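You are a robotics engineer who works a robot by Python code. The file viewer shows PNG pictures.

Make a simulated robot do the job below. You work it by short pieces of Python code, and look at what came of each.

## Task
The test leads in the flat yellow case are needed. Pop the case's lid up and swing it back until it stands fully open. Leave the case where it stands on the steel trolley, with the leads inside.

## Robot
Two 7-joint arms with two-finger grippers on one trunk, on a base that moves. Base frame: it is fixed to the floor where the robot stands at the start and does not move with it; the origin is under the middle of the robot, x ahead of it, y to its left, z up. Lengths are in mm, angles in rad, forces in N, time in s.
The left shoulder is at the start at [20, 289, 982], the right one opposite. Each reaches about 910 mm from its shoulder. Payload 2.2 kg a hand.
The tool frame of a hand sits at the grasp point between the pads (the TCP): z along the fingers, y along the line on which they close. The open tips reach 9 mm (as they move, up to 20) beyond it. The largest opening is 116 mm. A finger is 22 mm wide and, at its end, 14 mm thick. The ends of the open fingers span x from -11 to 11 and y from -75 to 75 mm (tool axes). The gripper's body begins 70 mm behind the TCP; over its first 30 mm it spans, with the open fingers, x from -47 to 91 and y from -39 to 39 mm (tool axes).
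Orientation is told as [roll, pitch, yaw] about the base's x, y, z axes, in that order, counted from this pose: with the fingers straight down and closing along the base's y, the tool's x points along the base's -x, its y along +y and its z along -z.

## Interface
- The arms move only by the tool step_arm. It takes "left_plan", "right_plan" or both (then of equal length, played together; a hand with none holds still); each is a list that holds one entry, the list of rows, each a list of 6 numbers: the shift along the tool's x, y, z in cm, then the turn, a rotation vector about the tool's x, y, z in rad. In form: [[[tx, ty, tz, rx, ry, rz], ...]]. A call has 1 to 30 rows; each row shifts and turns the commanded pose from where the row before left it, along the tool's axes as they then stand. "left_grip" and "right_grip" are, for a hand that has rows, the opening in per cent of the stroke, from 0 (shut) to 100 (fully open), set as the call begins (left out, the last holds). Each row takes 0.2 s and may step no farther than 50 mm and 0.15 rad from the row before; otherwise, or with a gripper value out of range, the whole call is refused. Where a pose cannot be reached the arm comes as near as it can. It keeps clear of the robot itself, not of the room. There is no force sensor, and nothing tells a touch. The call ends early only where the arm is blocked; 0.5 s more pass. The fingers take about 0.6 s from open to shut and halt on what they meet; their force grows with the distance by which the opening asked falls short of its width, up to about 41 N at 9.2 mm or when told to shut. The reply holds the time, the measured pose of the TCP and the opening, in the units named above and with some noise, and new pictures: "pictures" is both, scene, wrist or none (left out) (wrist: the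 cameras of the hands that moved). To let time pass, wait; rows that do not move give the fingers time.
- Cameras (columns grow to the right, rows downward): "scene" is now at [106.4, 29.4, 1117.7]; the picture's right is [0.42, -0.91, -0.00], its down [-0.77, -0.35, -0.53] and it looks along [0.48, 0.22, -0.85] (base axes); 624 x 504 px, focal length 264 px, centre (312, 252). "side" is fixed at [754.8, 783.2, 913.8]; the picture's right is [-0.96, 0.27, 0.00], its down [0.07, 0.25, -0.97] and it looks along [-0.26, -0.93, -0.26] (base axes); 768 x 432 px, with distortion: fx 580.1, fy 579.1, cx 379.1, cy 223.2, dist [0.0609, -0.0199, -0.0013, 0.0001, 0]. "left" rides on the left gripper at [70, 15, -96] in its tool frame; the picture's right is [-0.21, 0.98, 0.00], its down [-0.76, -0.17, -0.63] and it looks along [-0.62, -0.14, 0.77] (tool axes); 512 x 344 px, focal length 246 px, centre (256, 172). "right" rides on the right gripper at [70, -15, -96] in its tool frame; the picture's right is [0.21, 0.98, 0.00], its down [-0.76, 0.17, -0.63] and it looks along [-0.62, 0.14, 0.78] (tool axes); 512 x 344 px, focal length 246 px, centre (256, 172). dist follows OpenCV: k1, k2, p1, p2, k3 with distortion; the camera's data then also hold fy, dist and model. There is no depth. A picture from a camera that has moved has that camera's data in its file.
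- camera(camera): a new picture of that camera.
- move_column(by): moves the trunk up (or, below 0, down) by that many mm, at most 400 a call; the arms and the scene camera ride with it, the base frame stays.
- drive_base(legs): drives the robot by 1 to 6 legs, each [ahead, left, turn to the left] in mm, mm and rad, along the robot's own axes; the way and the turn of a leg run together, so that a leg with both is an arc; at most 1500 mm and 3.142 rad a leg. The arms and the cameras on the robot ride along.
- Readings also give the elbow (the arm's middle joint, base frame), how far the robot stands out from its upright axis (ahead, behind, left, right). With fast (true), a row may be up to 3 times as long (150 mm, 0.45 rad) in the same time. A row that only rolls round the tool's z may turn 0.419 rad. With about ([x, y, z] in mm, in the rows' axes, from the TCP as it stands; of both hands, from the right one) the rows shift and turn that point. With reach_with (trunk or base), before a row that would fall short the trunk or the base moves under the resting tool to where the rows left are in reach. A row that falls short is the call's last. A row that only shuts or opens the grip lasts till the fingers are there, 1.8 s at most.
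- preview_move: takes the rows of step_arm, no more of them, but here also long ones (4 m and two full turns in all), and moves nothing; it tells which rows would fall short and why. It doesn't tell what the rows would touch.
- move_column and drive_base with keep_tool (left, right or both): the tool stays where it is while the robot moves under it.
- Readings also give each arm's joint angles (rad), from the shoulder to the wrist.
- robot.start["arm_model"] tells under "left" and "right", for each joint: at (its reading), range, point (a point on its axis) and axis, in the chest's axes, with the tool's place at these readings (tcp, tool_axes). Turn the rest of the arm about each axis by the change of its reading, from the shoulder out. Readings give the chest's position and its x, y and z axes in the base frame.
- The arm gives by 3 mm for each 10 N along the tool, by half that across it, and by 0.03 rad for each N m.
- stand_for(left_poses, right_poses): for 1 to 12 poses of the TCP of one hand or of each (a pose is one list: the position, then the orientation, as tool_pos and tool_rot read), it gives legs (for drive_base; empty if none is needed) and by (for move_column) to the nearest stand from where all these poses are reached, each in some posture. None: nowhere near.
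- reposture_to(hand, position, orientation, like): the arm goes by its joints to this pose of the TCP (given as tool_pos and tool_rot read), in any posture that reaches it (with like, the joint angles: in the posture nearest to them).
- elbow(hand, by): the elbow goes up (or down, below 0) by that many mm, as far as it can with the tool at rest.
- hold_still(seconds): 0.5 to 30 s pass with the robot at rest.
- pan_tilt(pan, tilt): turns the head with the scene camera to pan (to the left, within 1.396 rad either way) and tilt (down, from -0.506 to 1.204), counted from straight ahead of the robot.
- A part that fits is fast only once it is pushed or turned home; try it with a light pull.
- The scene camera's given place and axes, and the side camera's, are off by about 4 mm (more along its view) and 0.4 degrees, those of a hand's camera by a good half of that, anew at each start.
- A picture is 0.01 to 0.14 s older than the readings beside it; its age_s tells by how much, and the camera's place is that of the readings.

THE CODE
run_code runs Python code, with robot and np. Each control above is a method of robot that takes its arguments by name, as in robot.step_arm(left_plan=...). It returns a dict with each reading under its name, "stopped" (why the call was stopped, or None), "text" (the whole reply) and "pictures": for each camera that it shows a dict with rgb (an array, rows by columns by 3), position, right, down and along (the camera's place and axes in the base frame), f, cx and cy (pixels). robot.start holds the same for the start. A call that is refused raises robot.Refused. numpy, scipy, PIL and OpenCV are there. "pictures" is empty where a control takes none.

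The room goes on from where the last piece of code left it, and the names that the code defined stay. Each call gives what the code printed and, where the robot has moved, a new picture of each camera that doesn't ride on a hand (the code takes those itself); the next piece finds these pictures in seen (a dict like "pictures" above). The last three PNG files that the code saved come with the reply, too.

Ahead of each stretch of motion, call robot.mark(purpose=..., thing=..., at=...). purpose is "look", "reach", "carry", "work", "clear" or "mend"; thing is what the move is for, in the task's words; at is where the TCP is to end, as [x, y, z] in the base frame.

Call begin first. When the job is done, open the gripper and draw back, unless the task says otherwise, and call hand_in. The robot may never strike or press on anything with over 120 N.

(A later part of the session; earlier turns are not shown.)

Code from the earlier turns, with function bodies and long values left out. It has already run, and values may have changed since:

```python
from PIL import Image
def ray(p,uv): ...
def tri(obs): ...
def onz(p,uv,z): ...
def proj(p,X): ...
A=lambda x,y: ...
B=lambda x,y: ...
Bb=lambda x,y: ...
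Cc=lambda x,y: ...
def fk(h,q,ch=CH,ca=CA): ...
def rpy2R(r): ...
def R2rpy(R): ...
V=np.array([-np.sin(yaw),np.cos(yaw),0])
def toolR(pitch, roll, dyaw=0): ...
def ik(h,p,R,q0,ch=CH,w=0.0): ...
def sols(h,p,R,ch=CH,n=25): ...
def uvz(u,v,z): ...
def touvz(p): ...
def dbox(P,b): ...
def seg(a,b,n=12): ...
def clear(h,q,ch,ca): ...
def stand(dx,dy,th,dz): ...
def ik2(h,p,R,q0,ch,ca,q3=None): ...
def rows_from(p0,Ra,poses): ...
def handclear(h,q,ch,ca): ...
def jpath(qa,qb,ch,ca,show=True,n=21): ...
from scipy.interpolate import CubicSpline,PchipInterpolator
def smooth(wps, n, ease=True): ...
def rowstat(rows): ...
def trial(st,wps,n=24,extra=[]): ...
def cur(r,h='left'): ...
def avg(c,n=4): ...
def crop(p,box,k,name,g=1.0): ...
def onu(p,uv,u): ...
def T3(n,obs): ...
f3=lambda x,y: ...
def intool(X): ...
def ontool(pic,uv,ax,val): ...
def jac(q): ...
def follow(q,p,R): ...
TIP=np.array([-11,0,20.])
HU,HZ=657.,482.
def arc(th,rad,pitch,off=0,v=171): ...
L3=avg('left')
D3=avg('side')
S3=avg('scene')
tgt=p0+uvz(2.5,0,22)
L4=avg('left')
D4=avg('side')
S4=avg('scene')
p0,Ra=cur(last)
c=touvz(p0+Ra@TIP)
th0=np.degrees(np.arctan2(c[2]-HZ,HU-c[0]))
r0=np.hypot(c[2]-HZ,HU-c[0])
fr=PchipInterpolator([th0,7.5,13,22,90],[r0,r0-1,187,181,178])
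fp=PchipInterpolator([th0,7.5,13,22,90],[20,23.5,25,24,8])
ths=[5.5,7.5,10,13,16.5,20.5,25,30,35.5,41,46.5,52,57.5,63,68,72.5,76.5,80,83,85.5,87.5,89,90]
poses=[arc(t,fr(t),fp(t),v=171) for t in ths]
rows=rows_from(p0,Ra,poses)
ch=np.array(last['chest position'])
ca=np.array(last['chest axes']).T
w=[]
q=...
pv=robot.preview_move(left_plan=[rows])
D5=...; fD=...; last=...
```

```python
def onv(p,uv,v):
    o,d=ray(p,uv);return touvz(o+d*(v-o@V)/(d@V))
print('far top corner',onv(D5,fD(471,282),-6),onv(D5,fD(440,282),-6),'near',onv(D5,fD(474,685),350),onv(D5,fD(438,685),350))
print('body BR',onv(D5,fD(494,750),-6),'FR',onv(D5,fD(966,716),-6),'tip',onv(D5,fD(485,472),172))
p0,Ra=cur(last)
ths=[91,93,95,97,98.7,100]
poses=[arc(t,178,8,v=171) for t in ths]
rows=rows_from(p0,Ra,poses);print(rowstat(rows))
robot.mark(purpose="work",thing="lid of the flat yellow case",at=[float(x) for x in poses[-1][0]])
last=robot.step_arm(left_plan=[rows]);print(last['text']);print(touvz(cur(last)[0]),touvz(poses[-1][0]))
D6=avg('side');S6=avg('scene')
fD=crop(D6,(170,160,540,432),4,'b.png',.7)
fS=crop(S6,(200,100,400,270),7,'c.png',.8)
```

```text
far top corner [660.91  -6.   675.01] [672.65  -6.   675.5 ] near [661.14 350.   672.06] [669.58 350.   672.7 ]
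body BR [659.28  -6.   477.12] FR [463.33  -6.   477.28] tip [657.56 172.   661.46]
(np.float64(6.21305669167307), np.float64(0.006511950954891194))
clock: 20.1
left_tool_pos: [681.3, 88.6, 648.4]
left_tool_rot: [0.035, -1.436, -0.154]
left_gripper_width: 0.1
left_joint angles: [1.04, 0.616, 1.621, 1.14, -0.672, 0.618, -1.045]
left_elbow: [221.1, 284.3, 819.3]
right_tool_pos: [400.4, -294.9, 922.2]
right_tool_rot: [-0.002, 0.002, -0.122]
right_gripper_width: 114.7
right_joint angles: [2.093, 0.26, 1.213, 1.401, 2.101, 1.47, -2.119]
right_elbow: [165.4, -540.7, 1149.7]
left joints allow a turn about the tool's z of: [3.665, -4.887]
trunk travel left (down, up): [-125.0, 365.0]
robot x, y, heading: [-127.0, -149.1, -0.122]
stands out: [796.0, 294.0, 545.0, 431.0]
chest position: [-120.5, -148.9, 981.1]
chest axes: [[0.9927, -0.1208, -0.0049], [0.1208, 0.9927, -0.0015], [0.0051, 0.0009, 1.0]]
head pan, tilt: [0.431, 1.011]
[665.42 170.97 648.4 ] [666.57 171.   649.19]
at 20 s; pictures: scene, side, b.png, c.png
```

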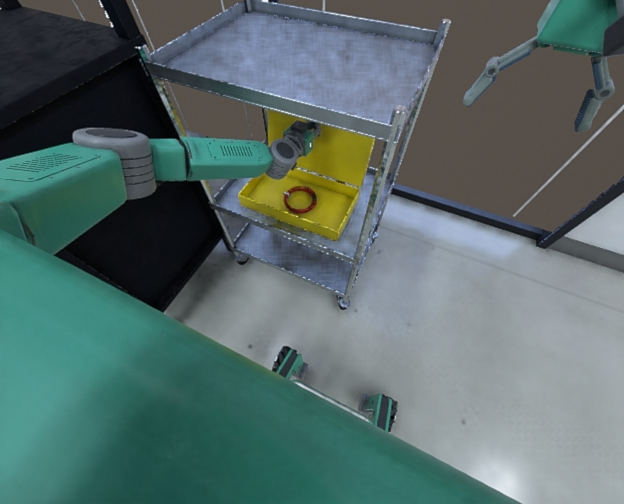

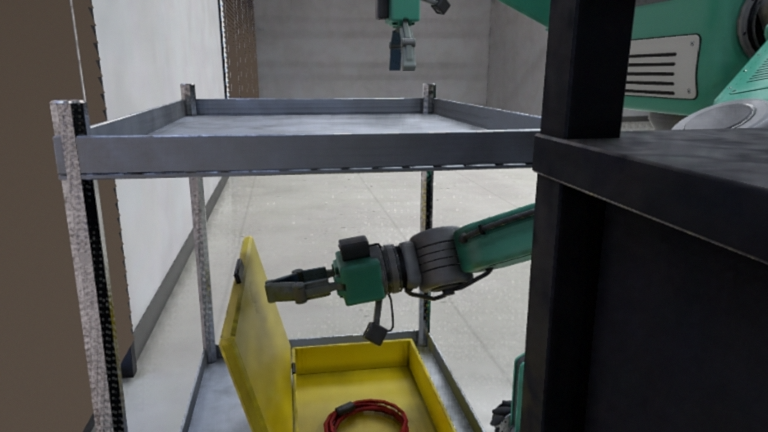

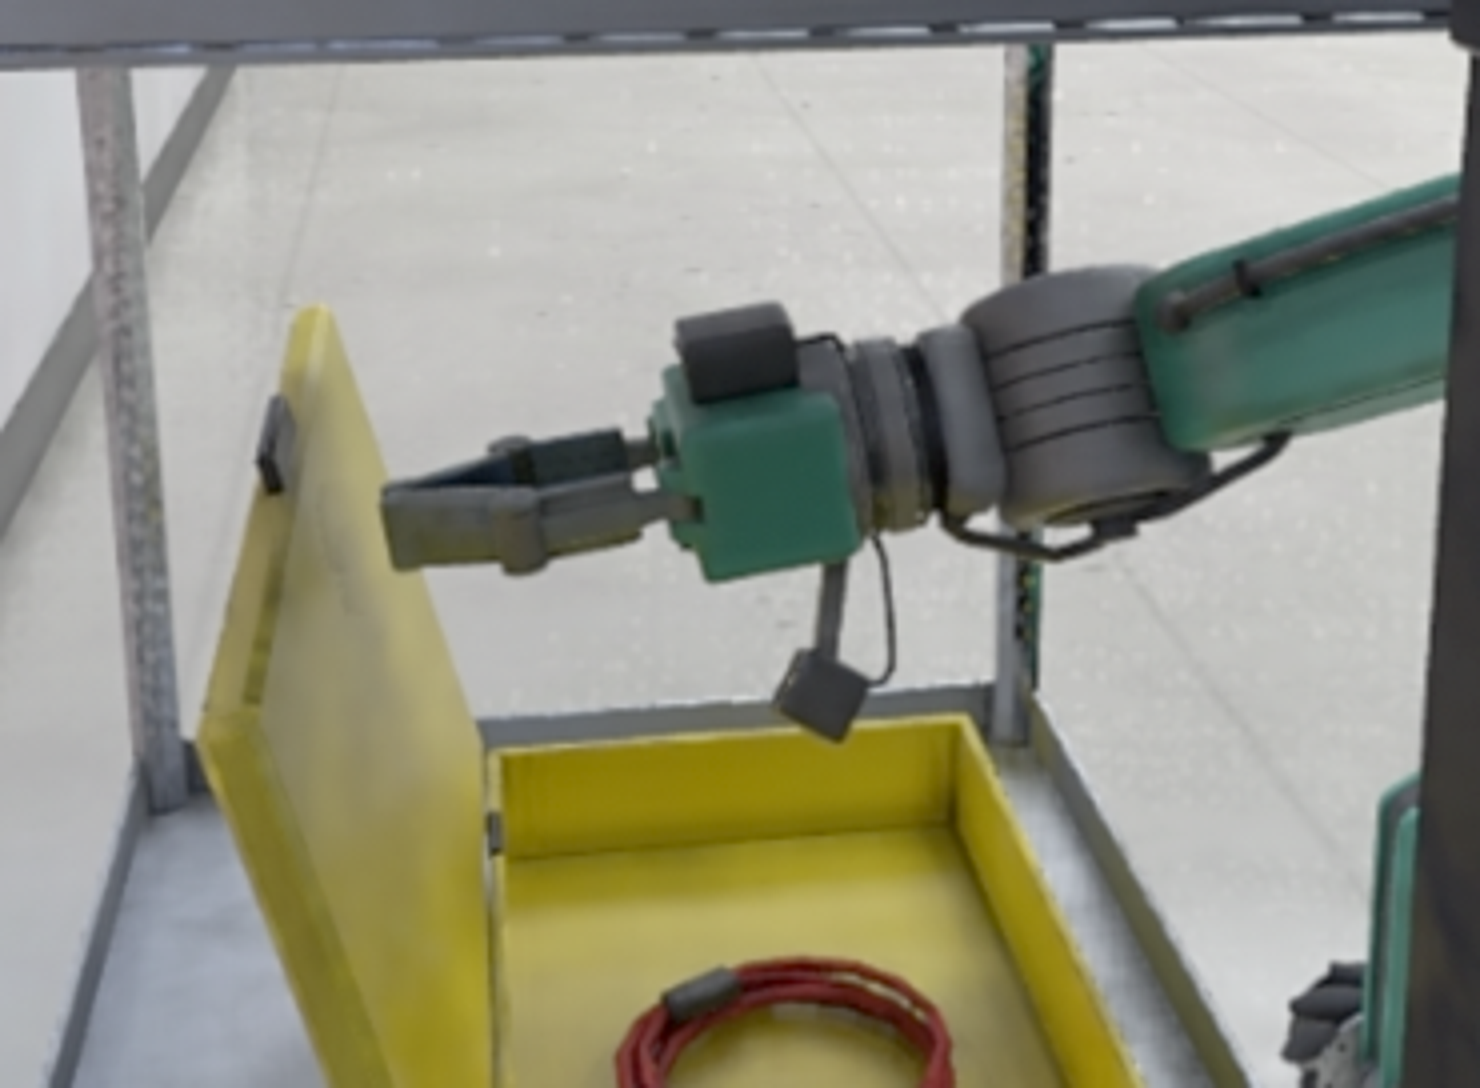

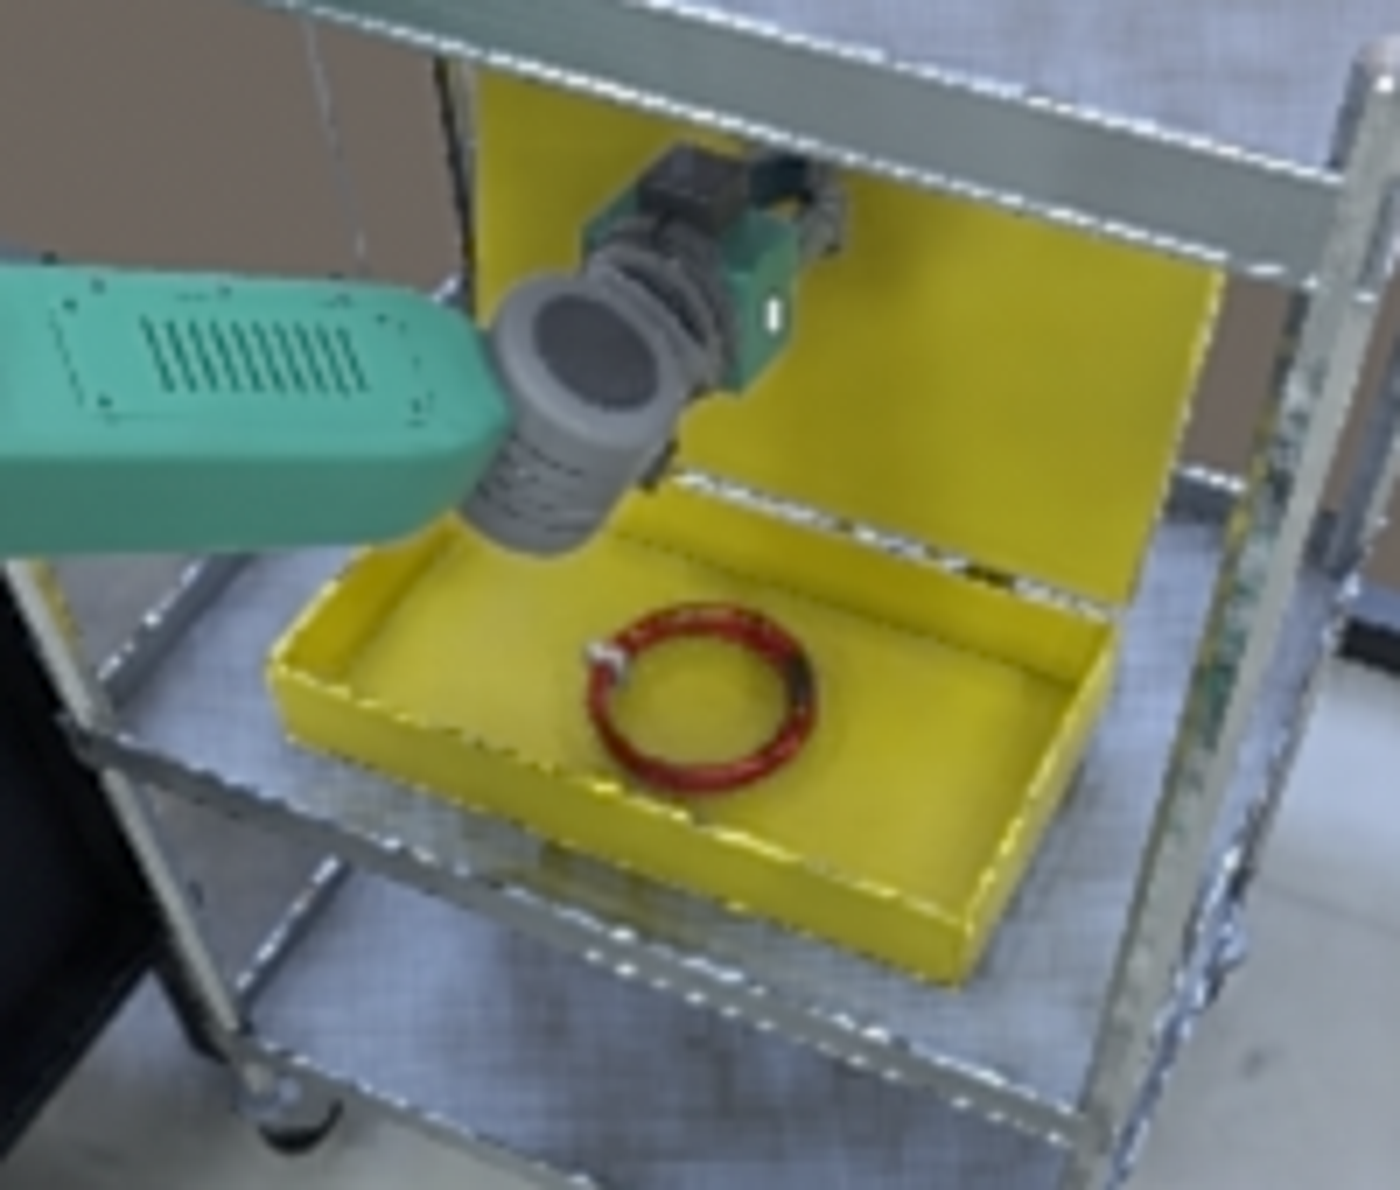

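```python
for pt,v in(((328,308),-6),((256,712),350)):
    c=onv(D6,fD(*pt),v);print(c,np.degrees(np.arctan2(c[2]-478,660-c[0])))
def lidedge(p):
    a=p['rgb'].astype(float);m=((a[...,0]+a[...,1])/2-a[...,2])
    return [int(np.argmax(m[y,200:330]>30))+200 for y in(250,280,310,340)]
import time
print(lidedge(D5),lidedge(D6))
for i in range(3):
    r=robot.camera(camera='side');print(r.get('clock'),lidedge(r['pictures']['side']));time.sleep(.6)
```

```text
[715.12  -6.   666.96] 106.26267902687684
[711.88 350.   669.04] 105.19242562080225
[279, 277, 277, 277] [241, 249, 228, 220]
None [241, 249, 228, 220]
None [241, 250, 228, 220]
None [241, 249, 228, 220]
at 20 s; pictures: none, as the robot has not moved
```

```python
p0,Ra=cur(last);ch=np.array(last['chest position']);ca=np.array(last['chest axes']).T
for e in[(380,171,645),(380,100,620),(380,60,620),(380,80,600)]:
    poses=smooth([(p0,Ra),(uvz(*e),toolR(8,180))],12)
    q=np.array(last['left_joint angles']);w=[]
    for pp,RR in poses:
        q=follow(q,pp,RR);w.append((round(clear('left',q,ch,ca)[0]),round(handclear('left',q,ch,ca)[0])))
    print(e,w,q,touvz(fk('left',q,ch,ca)[2][3]),robot.preview_move(left_plan=[rows_from(p0,Ra,poses)])['text'])
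```

```text
(380, 171, 645) [(60, 87), (68, 87), (78, 87), (85, 87), (70, 86), (57, 88), (45, 98), (35, 115), (27, 124), (21, 135), (16, 147), (13, 155)] [ 0.75  1.1   1.51  2.09 -0.81  1.17 -1.14] [ 44.42 435.46 838.41] every row is in reach
(380, 100, 620) [(61, 86), (70, 84), (81, 82), (95, 79), (87, 76), (78, 76), (71, 86), (66, 99), (62, 106), (60, 110), (58, 106), (57, 102)] [ 0.72  0.9   1.5   2.03 -0.8   1.29 -1.23] [ 78.45 390.57 791.26] every row is in reach
(380, 60, 620) [(61, 86), (70, 84), (81, 82), (95, 79), (95, 76), (89, 76), (85, 86), (82, 94), (81, 84), (82, 75), (83, 68), (84, 62)] [ 0.73  0.8   1.49  2.01 -0.78  1.35 -1.29] [ 95.99 363.93 772.94] every row is in reach
(380, 80, 600) [(62, 85), (71, 82), (84, 78), (99, 73), (94, 69), (87, 66), (82, 76), (78, 85), (76, 93), (76, 93), (76, 87), (76, 82)] [ 0.7   0.82  1.49  1.97 -0.83  1.31 -1.22] [ 85.4  371.85 773.14] every row is in reach
at 20 s; pictures: scene, side
```

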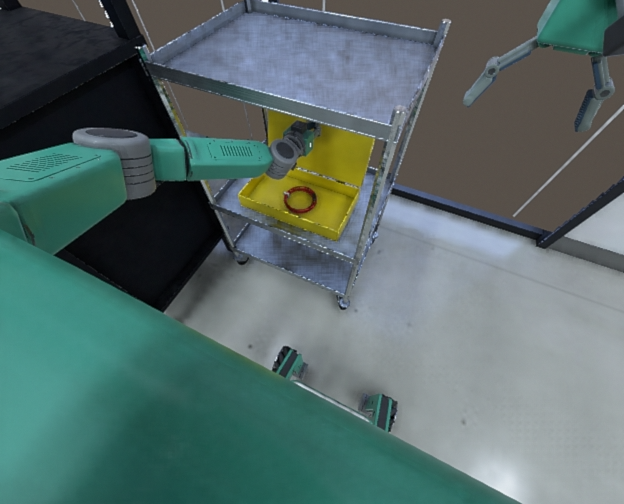

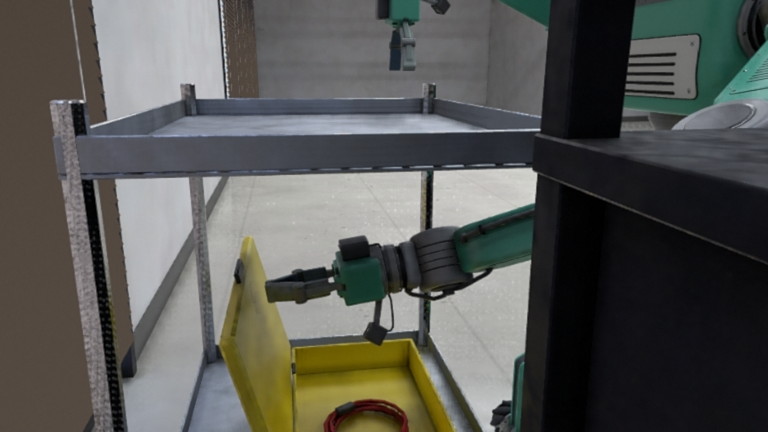

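```python
poses=smooth([(p0,Ra),(uvz(380,85,610),toolR(8,180))],12)
rows=rows_from(p0,Ra,poses);print(rowstat(rows))
robot.mark(purpose="clear",thing="lid of the flat yellow case",at=[float(x) for x in poses[-1][0]])
last=robot.step_arm(left_plan=[rows],left_grip=100);print(last['text'])
D7=avg('side');S7=avg('scene');print(lidedge(D7))
fD=crop(D7,(170,160,540,432),4,'b.png',.7)
fS=crop(S7,(200,100,400,270),7,'c.png',.8)
```

```text
(np.float64(31.970261015012063), np.float64(0.000784038266852431))
clock: 22.8
left_tool_pos: [387.3, 38.3, 611.0]
left_tool_rot: [-0.017, -1.433, -0.102]
left_gripper_width: 114.0
left_joint angles: [0.695, 0.853, 1.517, 2.005, -0.82, 1.304, -1.243]
left_elbow: [128.3, 366.5, 778.6]
right_tool_pos: [400.3, -295.0, 922.3]
right_tool_rot: [-0.002, 0.002, -0.122]
right_gripper_width: 114.7
right_joint angles: [2.091, 0.258, 1.213, 1.398, 2.101, 1.47, -2.122]
right_elbow: [165.4, -542.1, 1151.7]
left joints allow a turn about the tool's z of: [3.316, -4.712]
trunk travel left (down, up): [-125.0, 365.0]
robot x, y, heading: [-126.9, -149.1, -0.122]
stands out: [594.0, 295.0, 611.0, 431.0]
chest position: [-122.6, -149.1, 981.4]
chest axes: [[0.9927, -0.1209, -0.0039], [0.1209, 0.9927, -0.0015], [0.004, 0.001, 1.0]]
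head pan, tilt: [0.431, 1.011]
[241, 243, 227, 220]
at 23 s; pictures: scene, side, b.png, c.png
```

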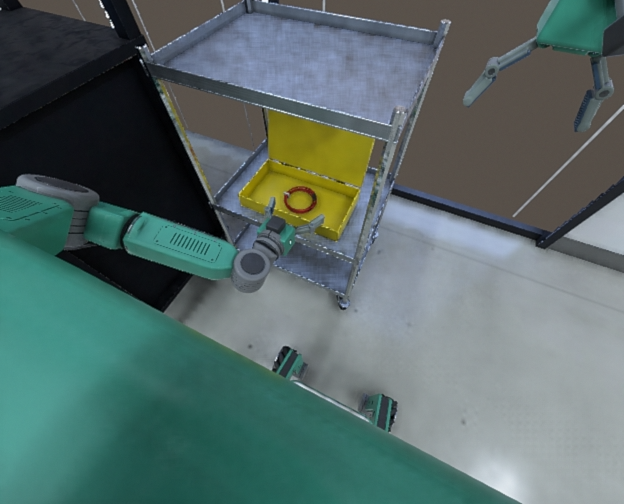

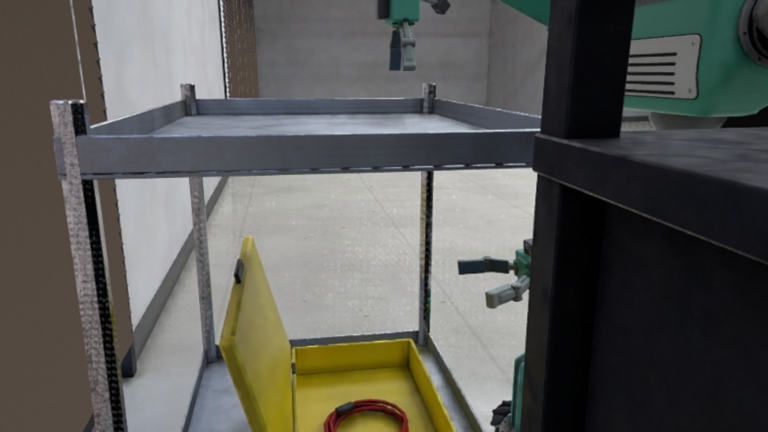

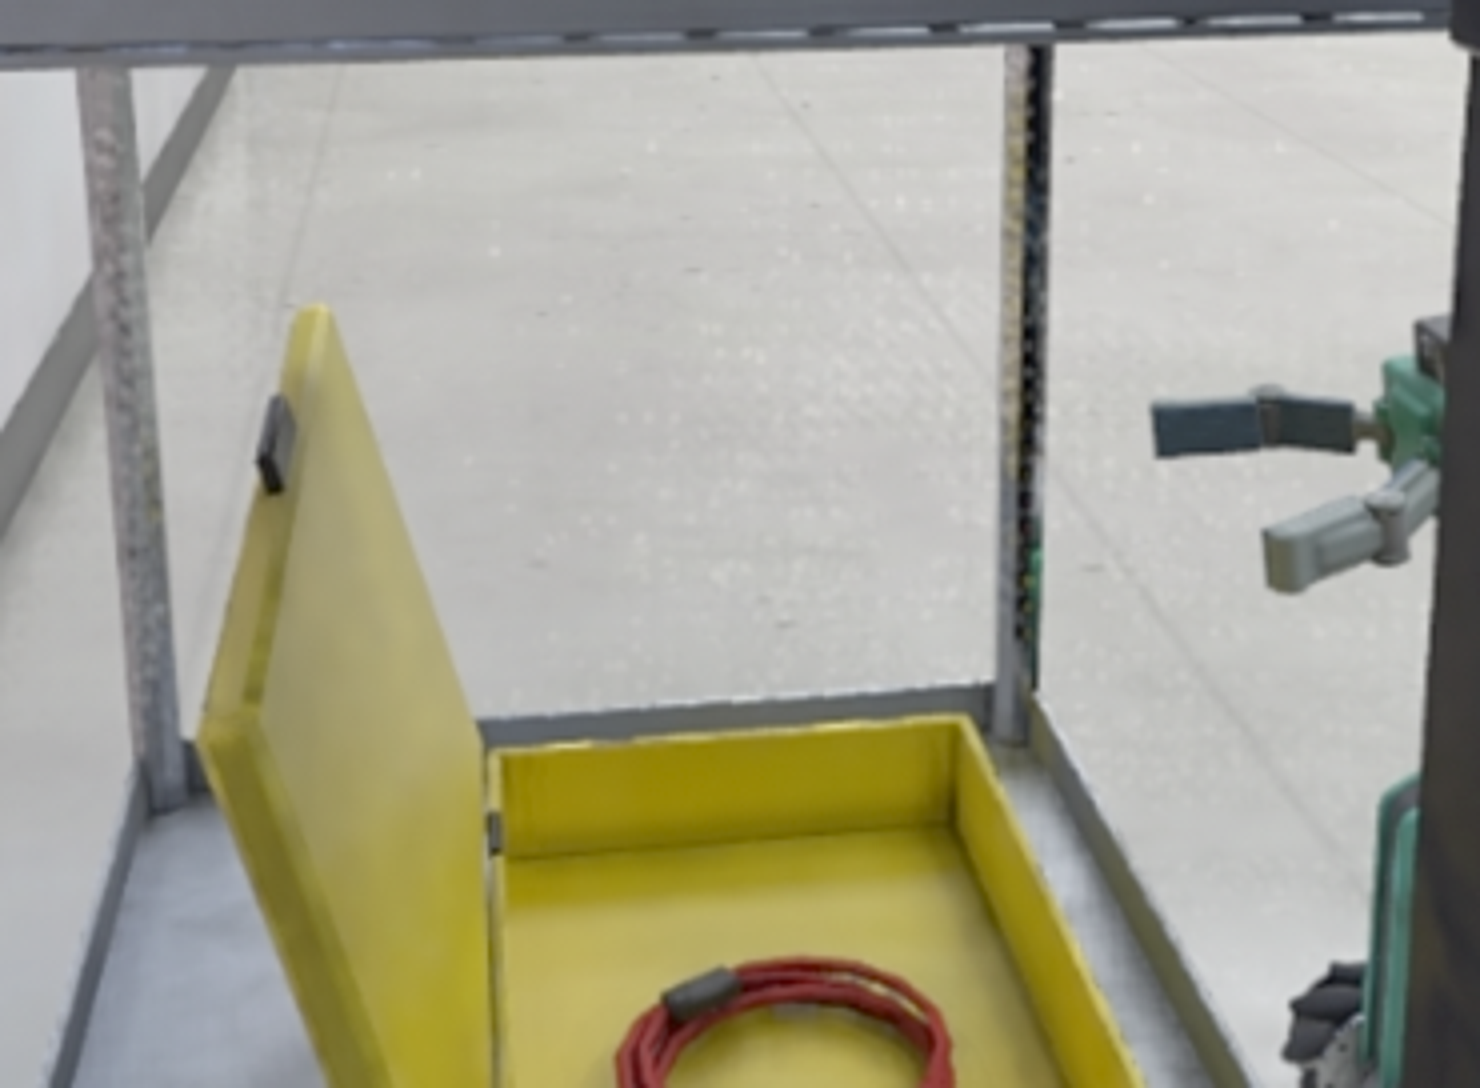

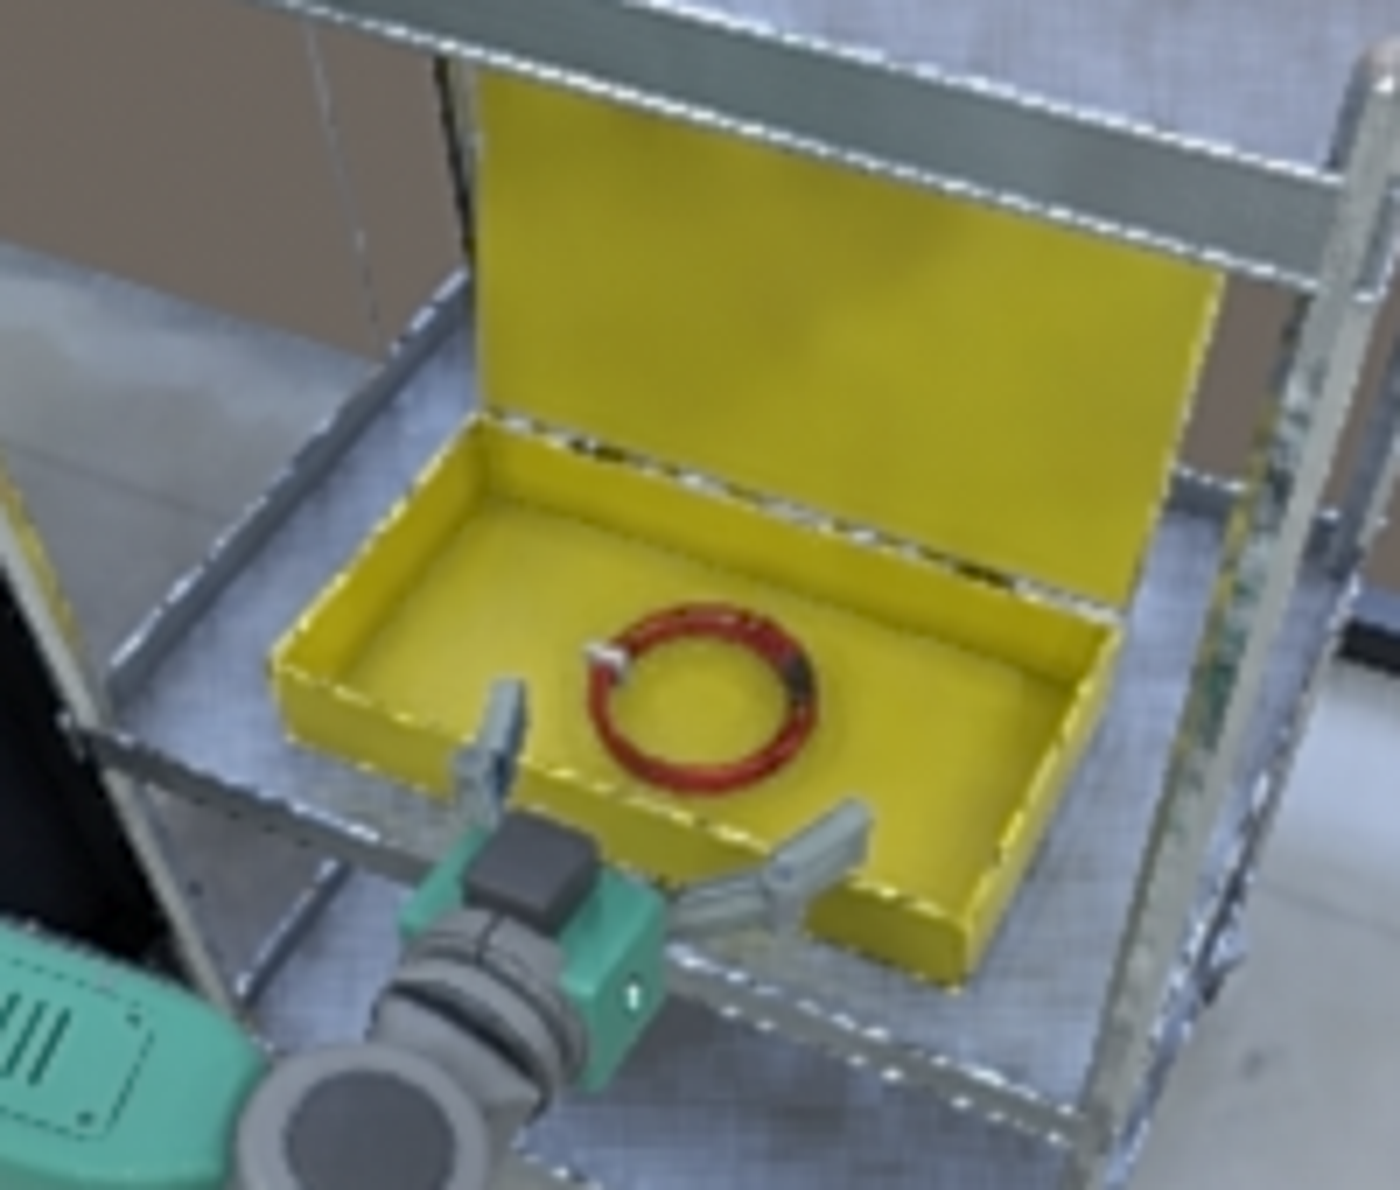

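Request:
hand_in()

```text
Handed in.
```

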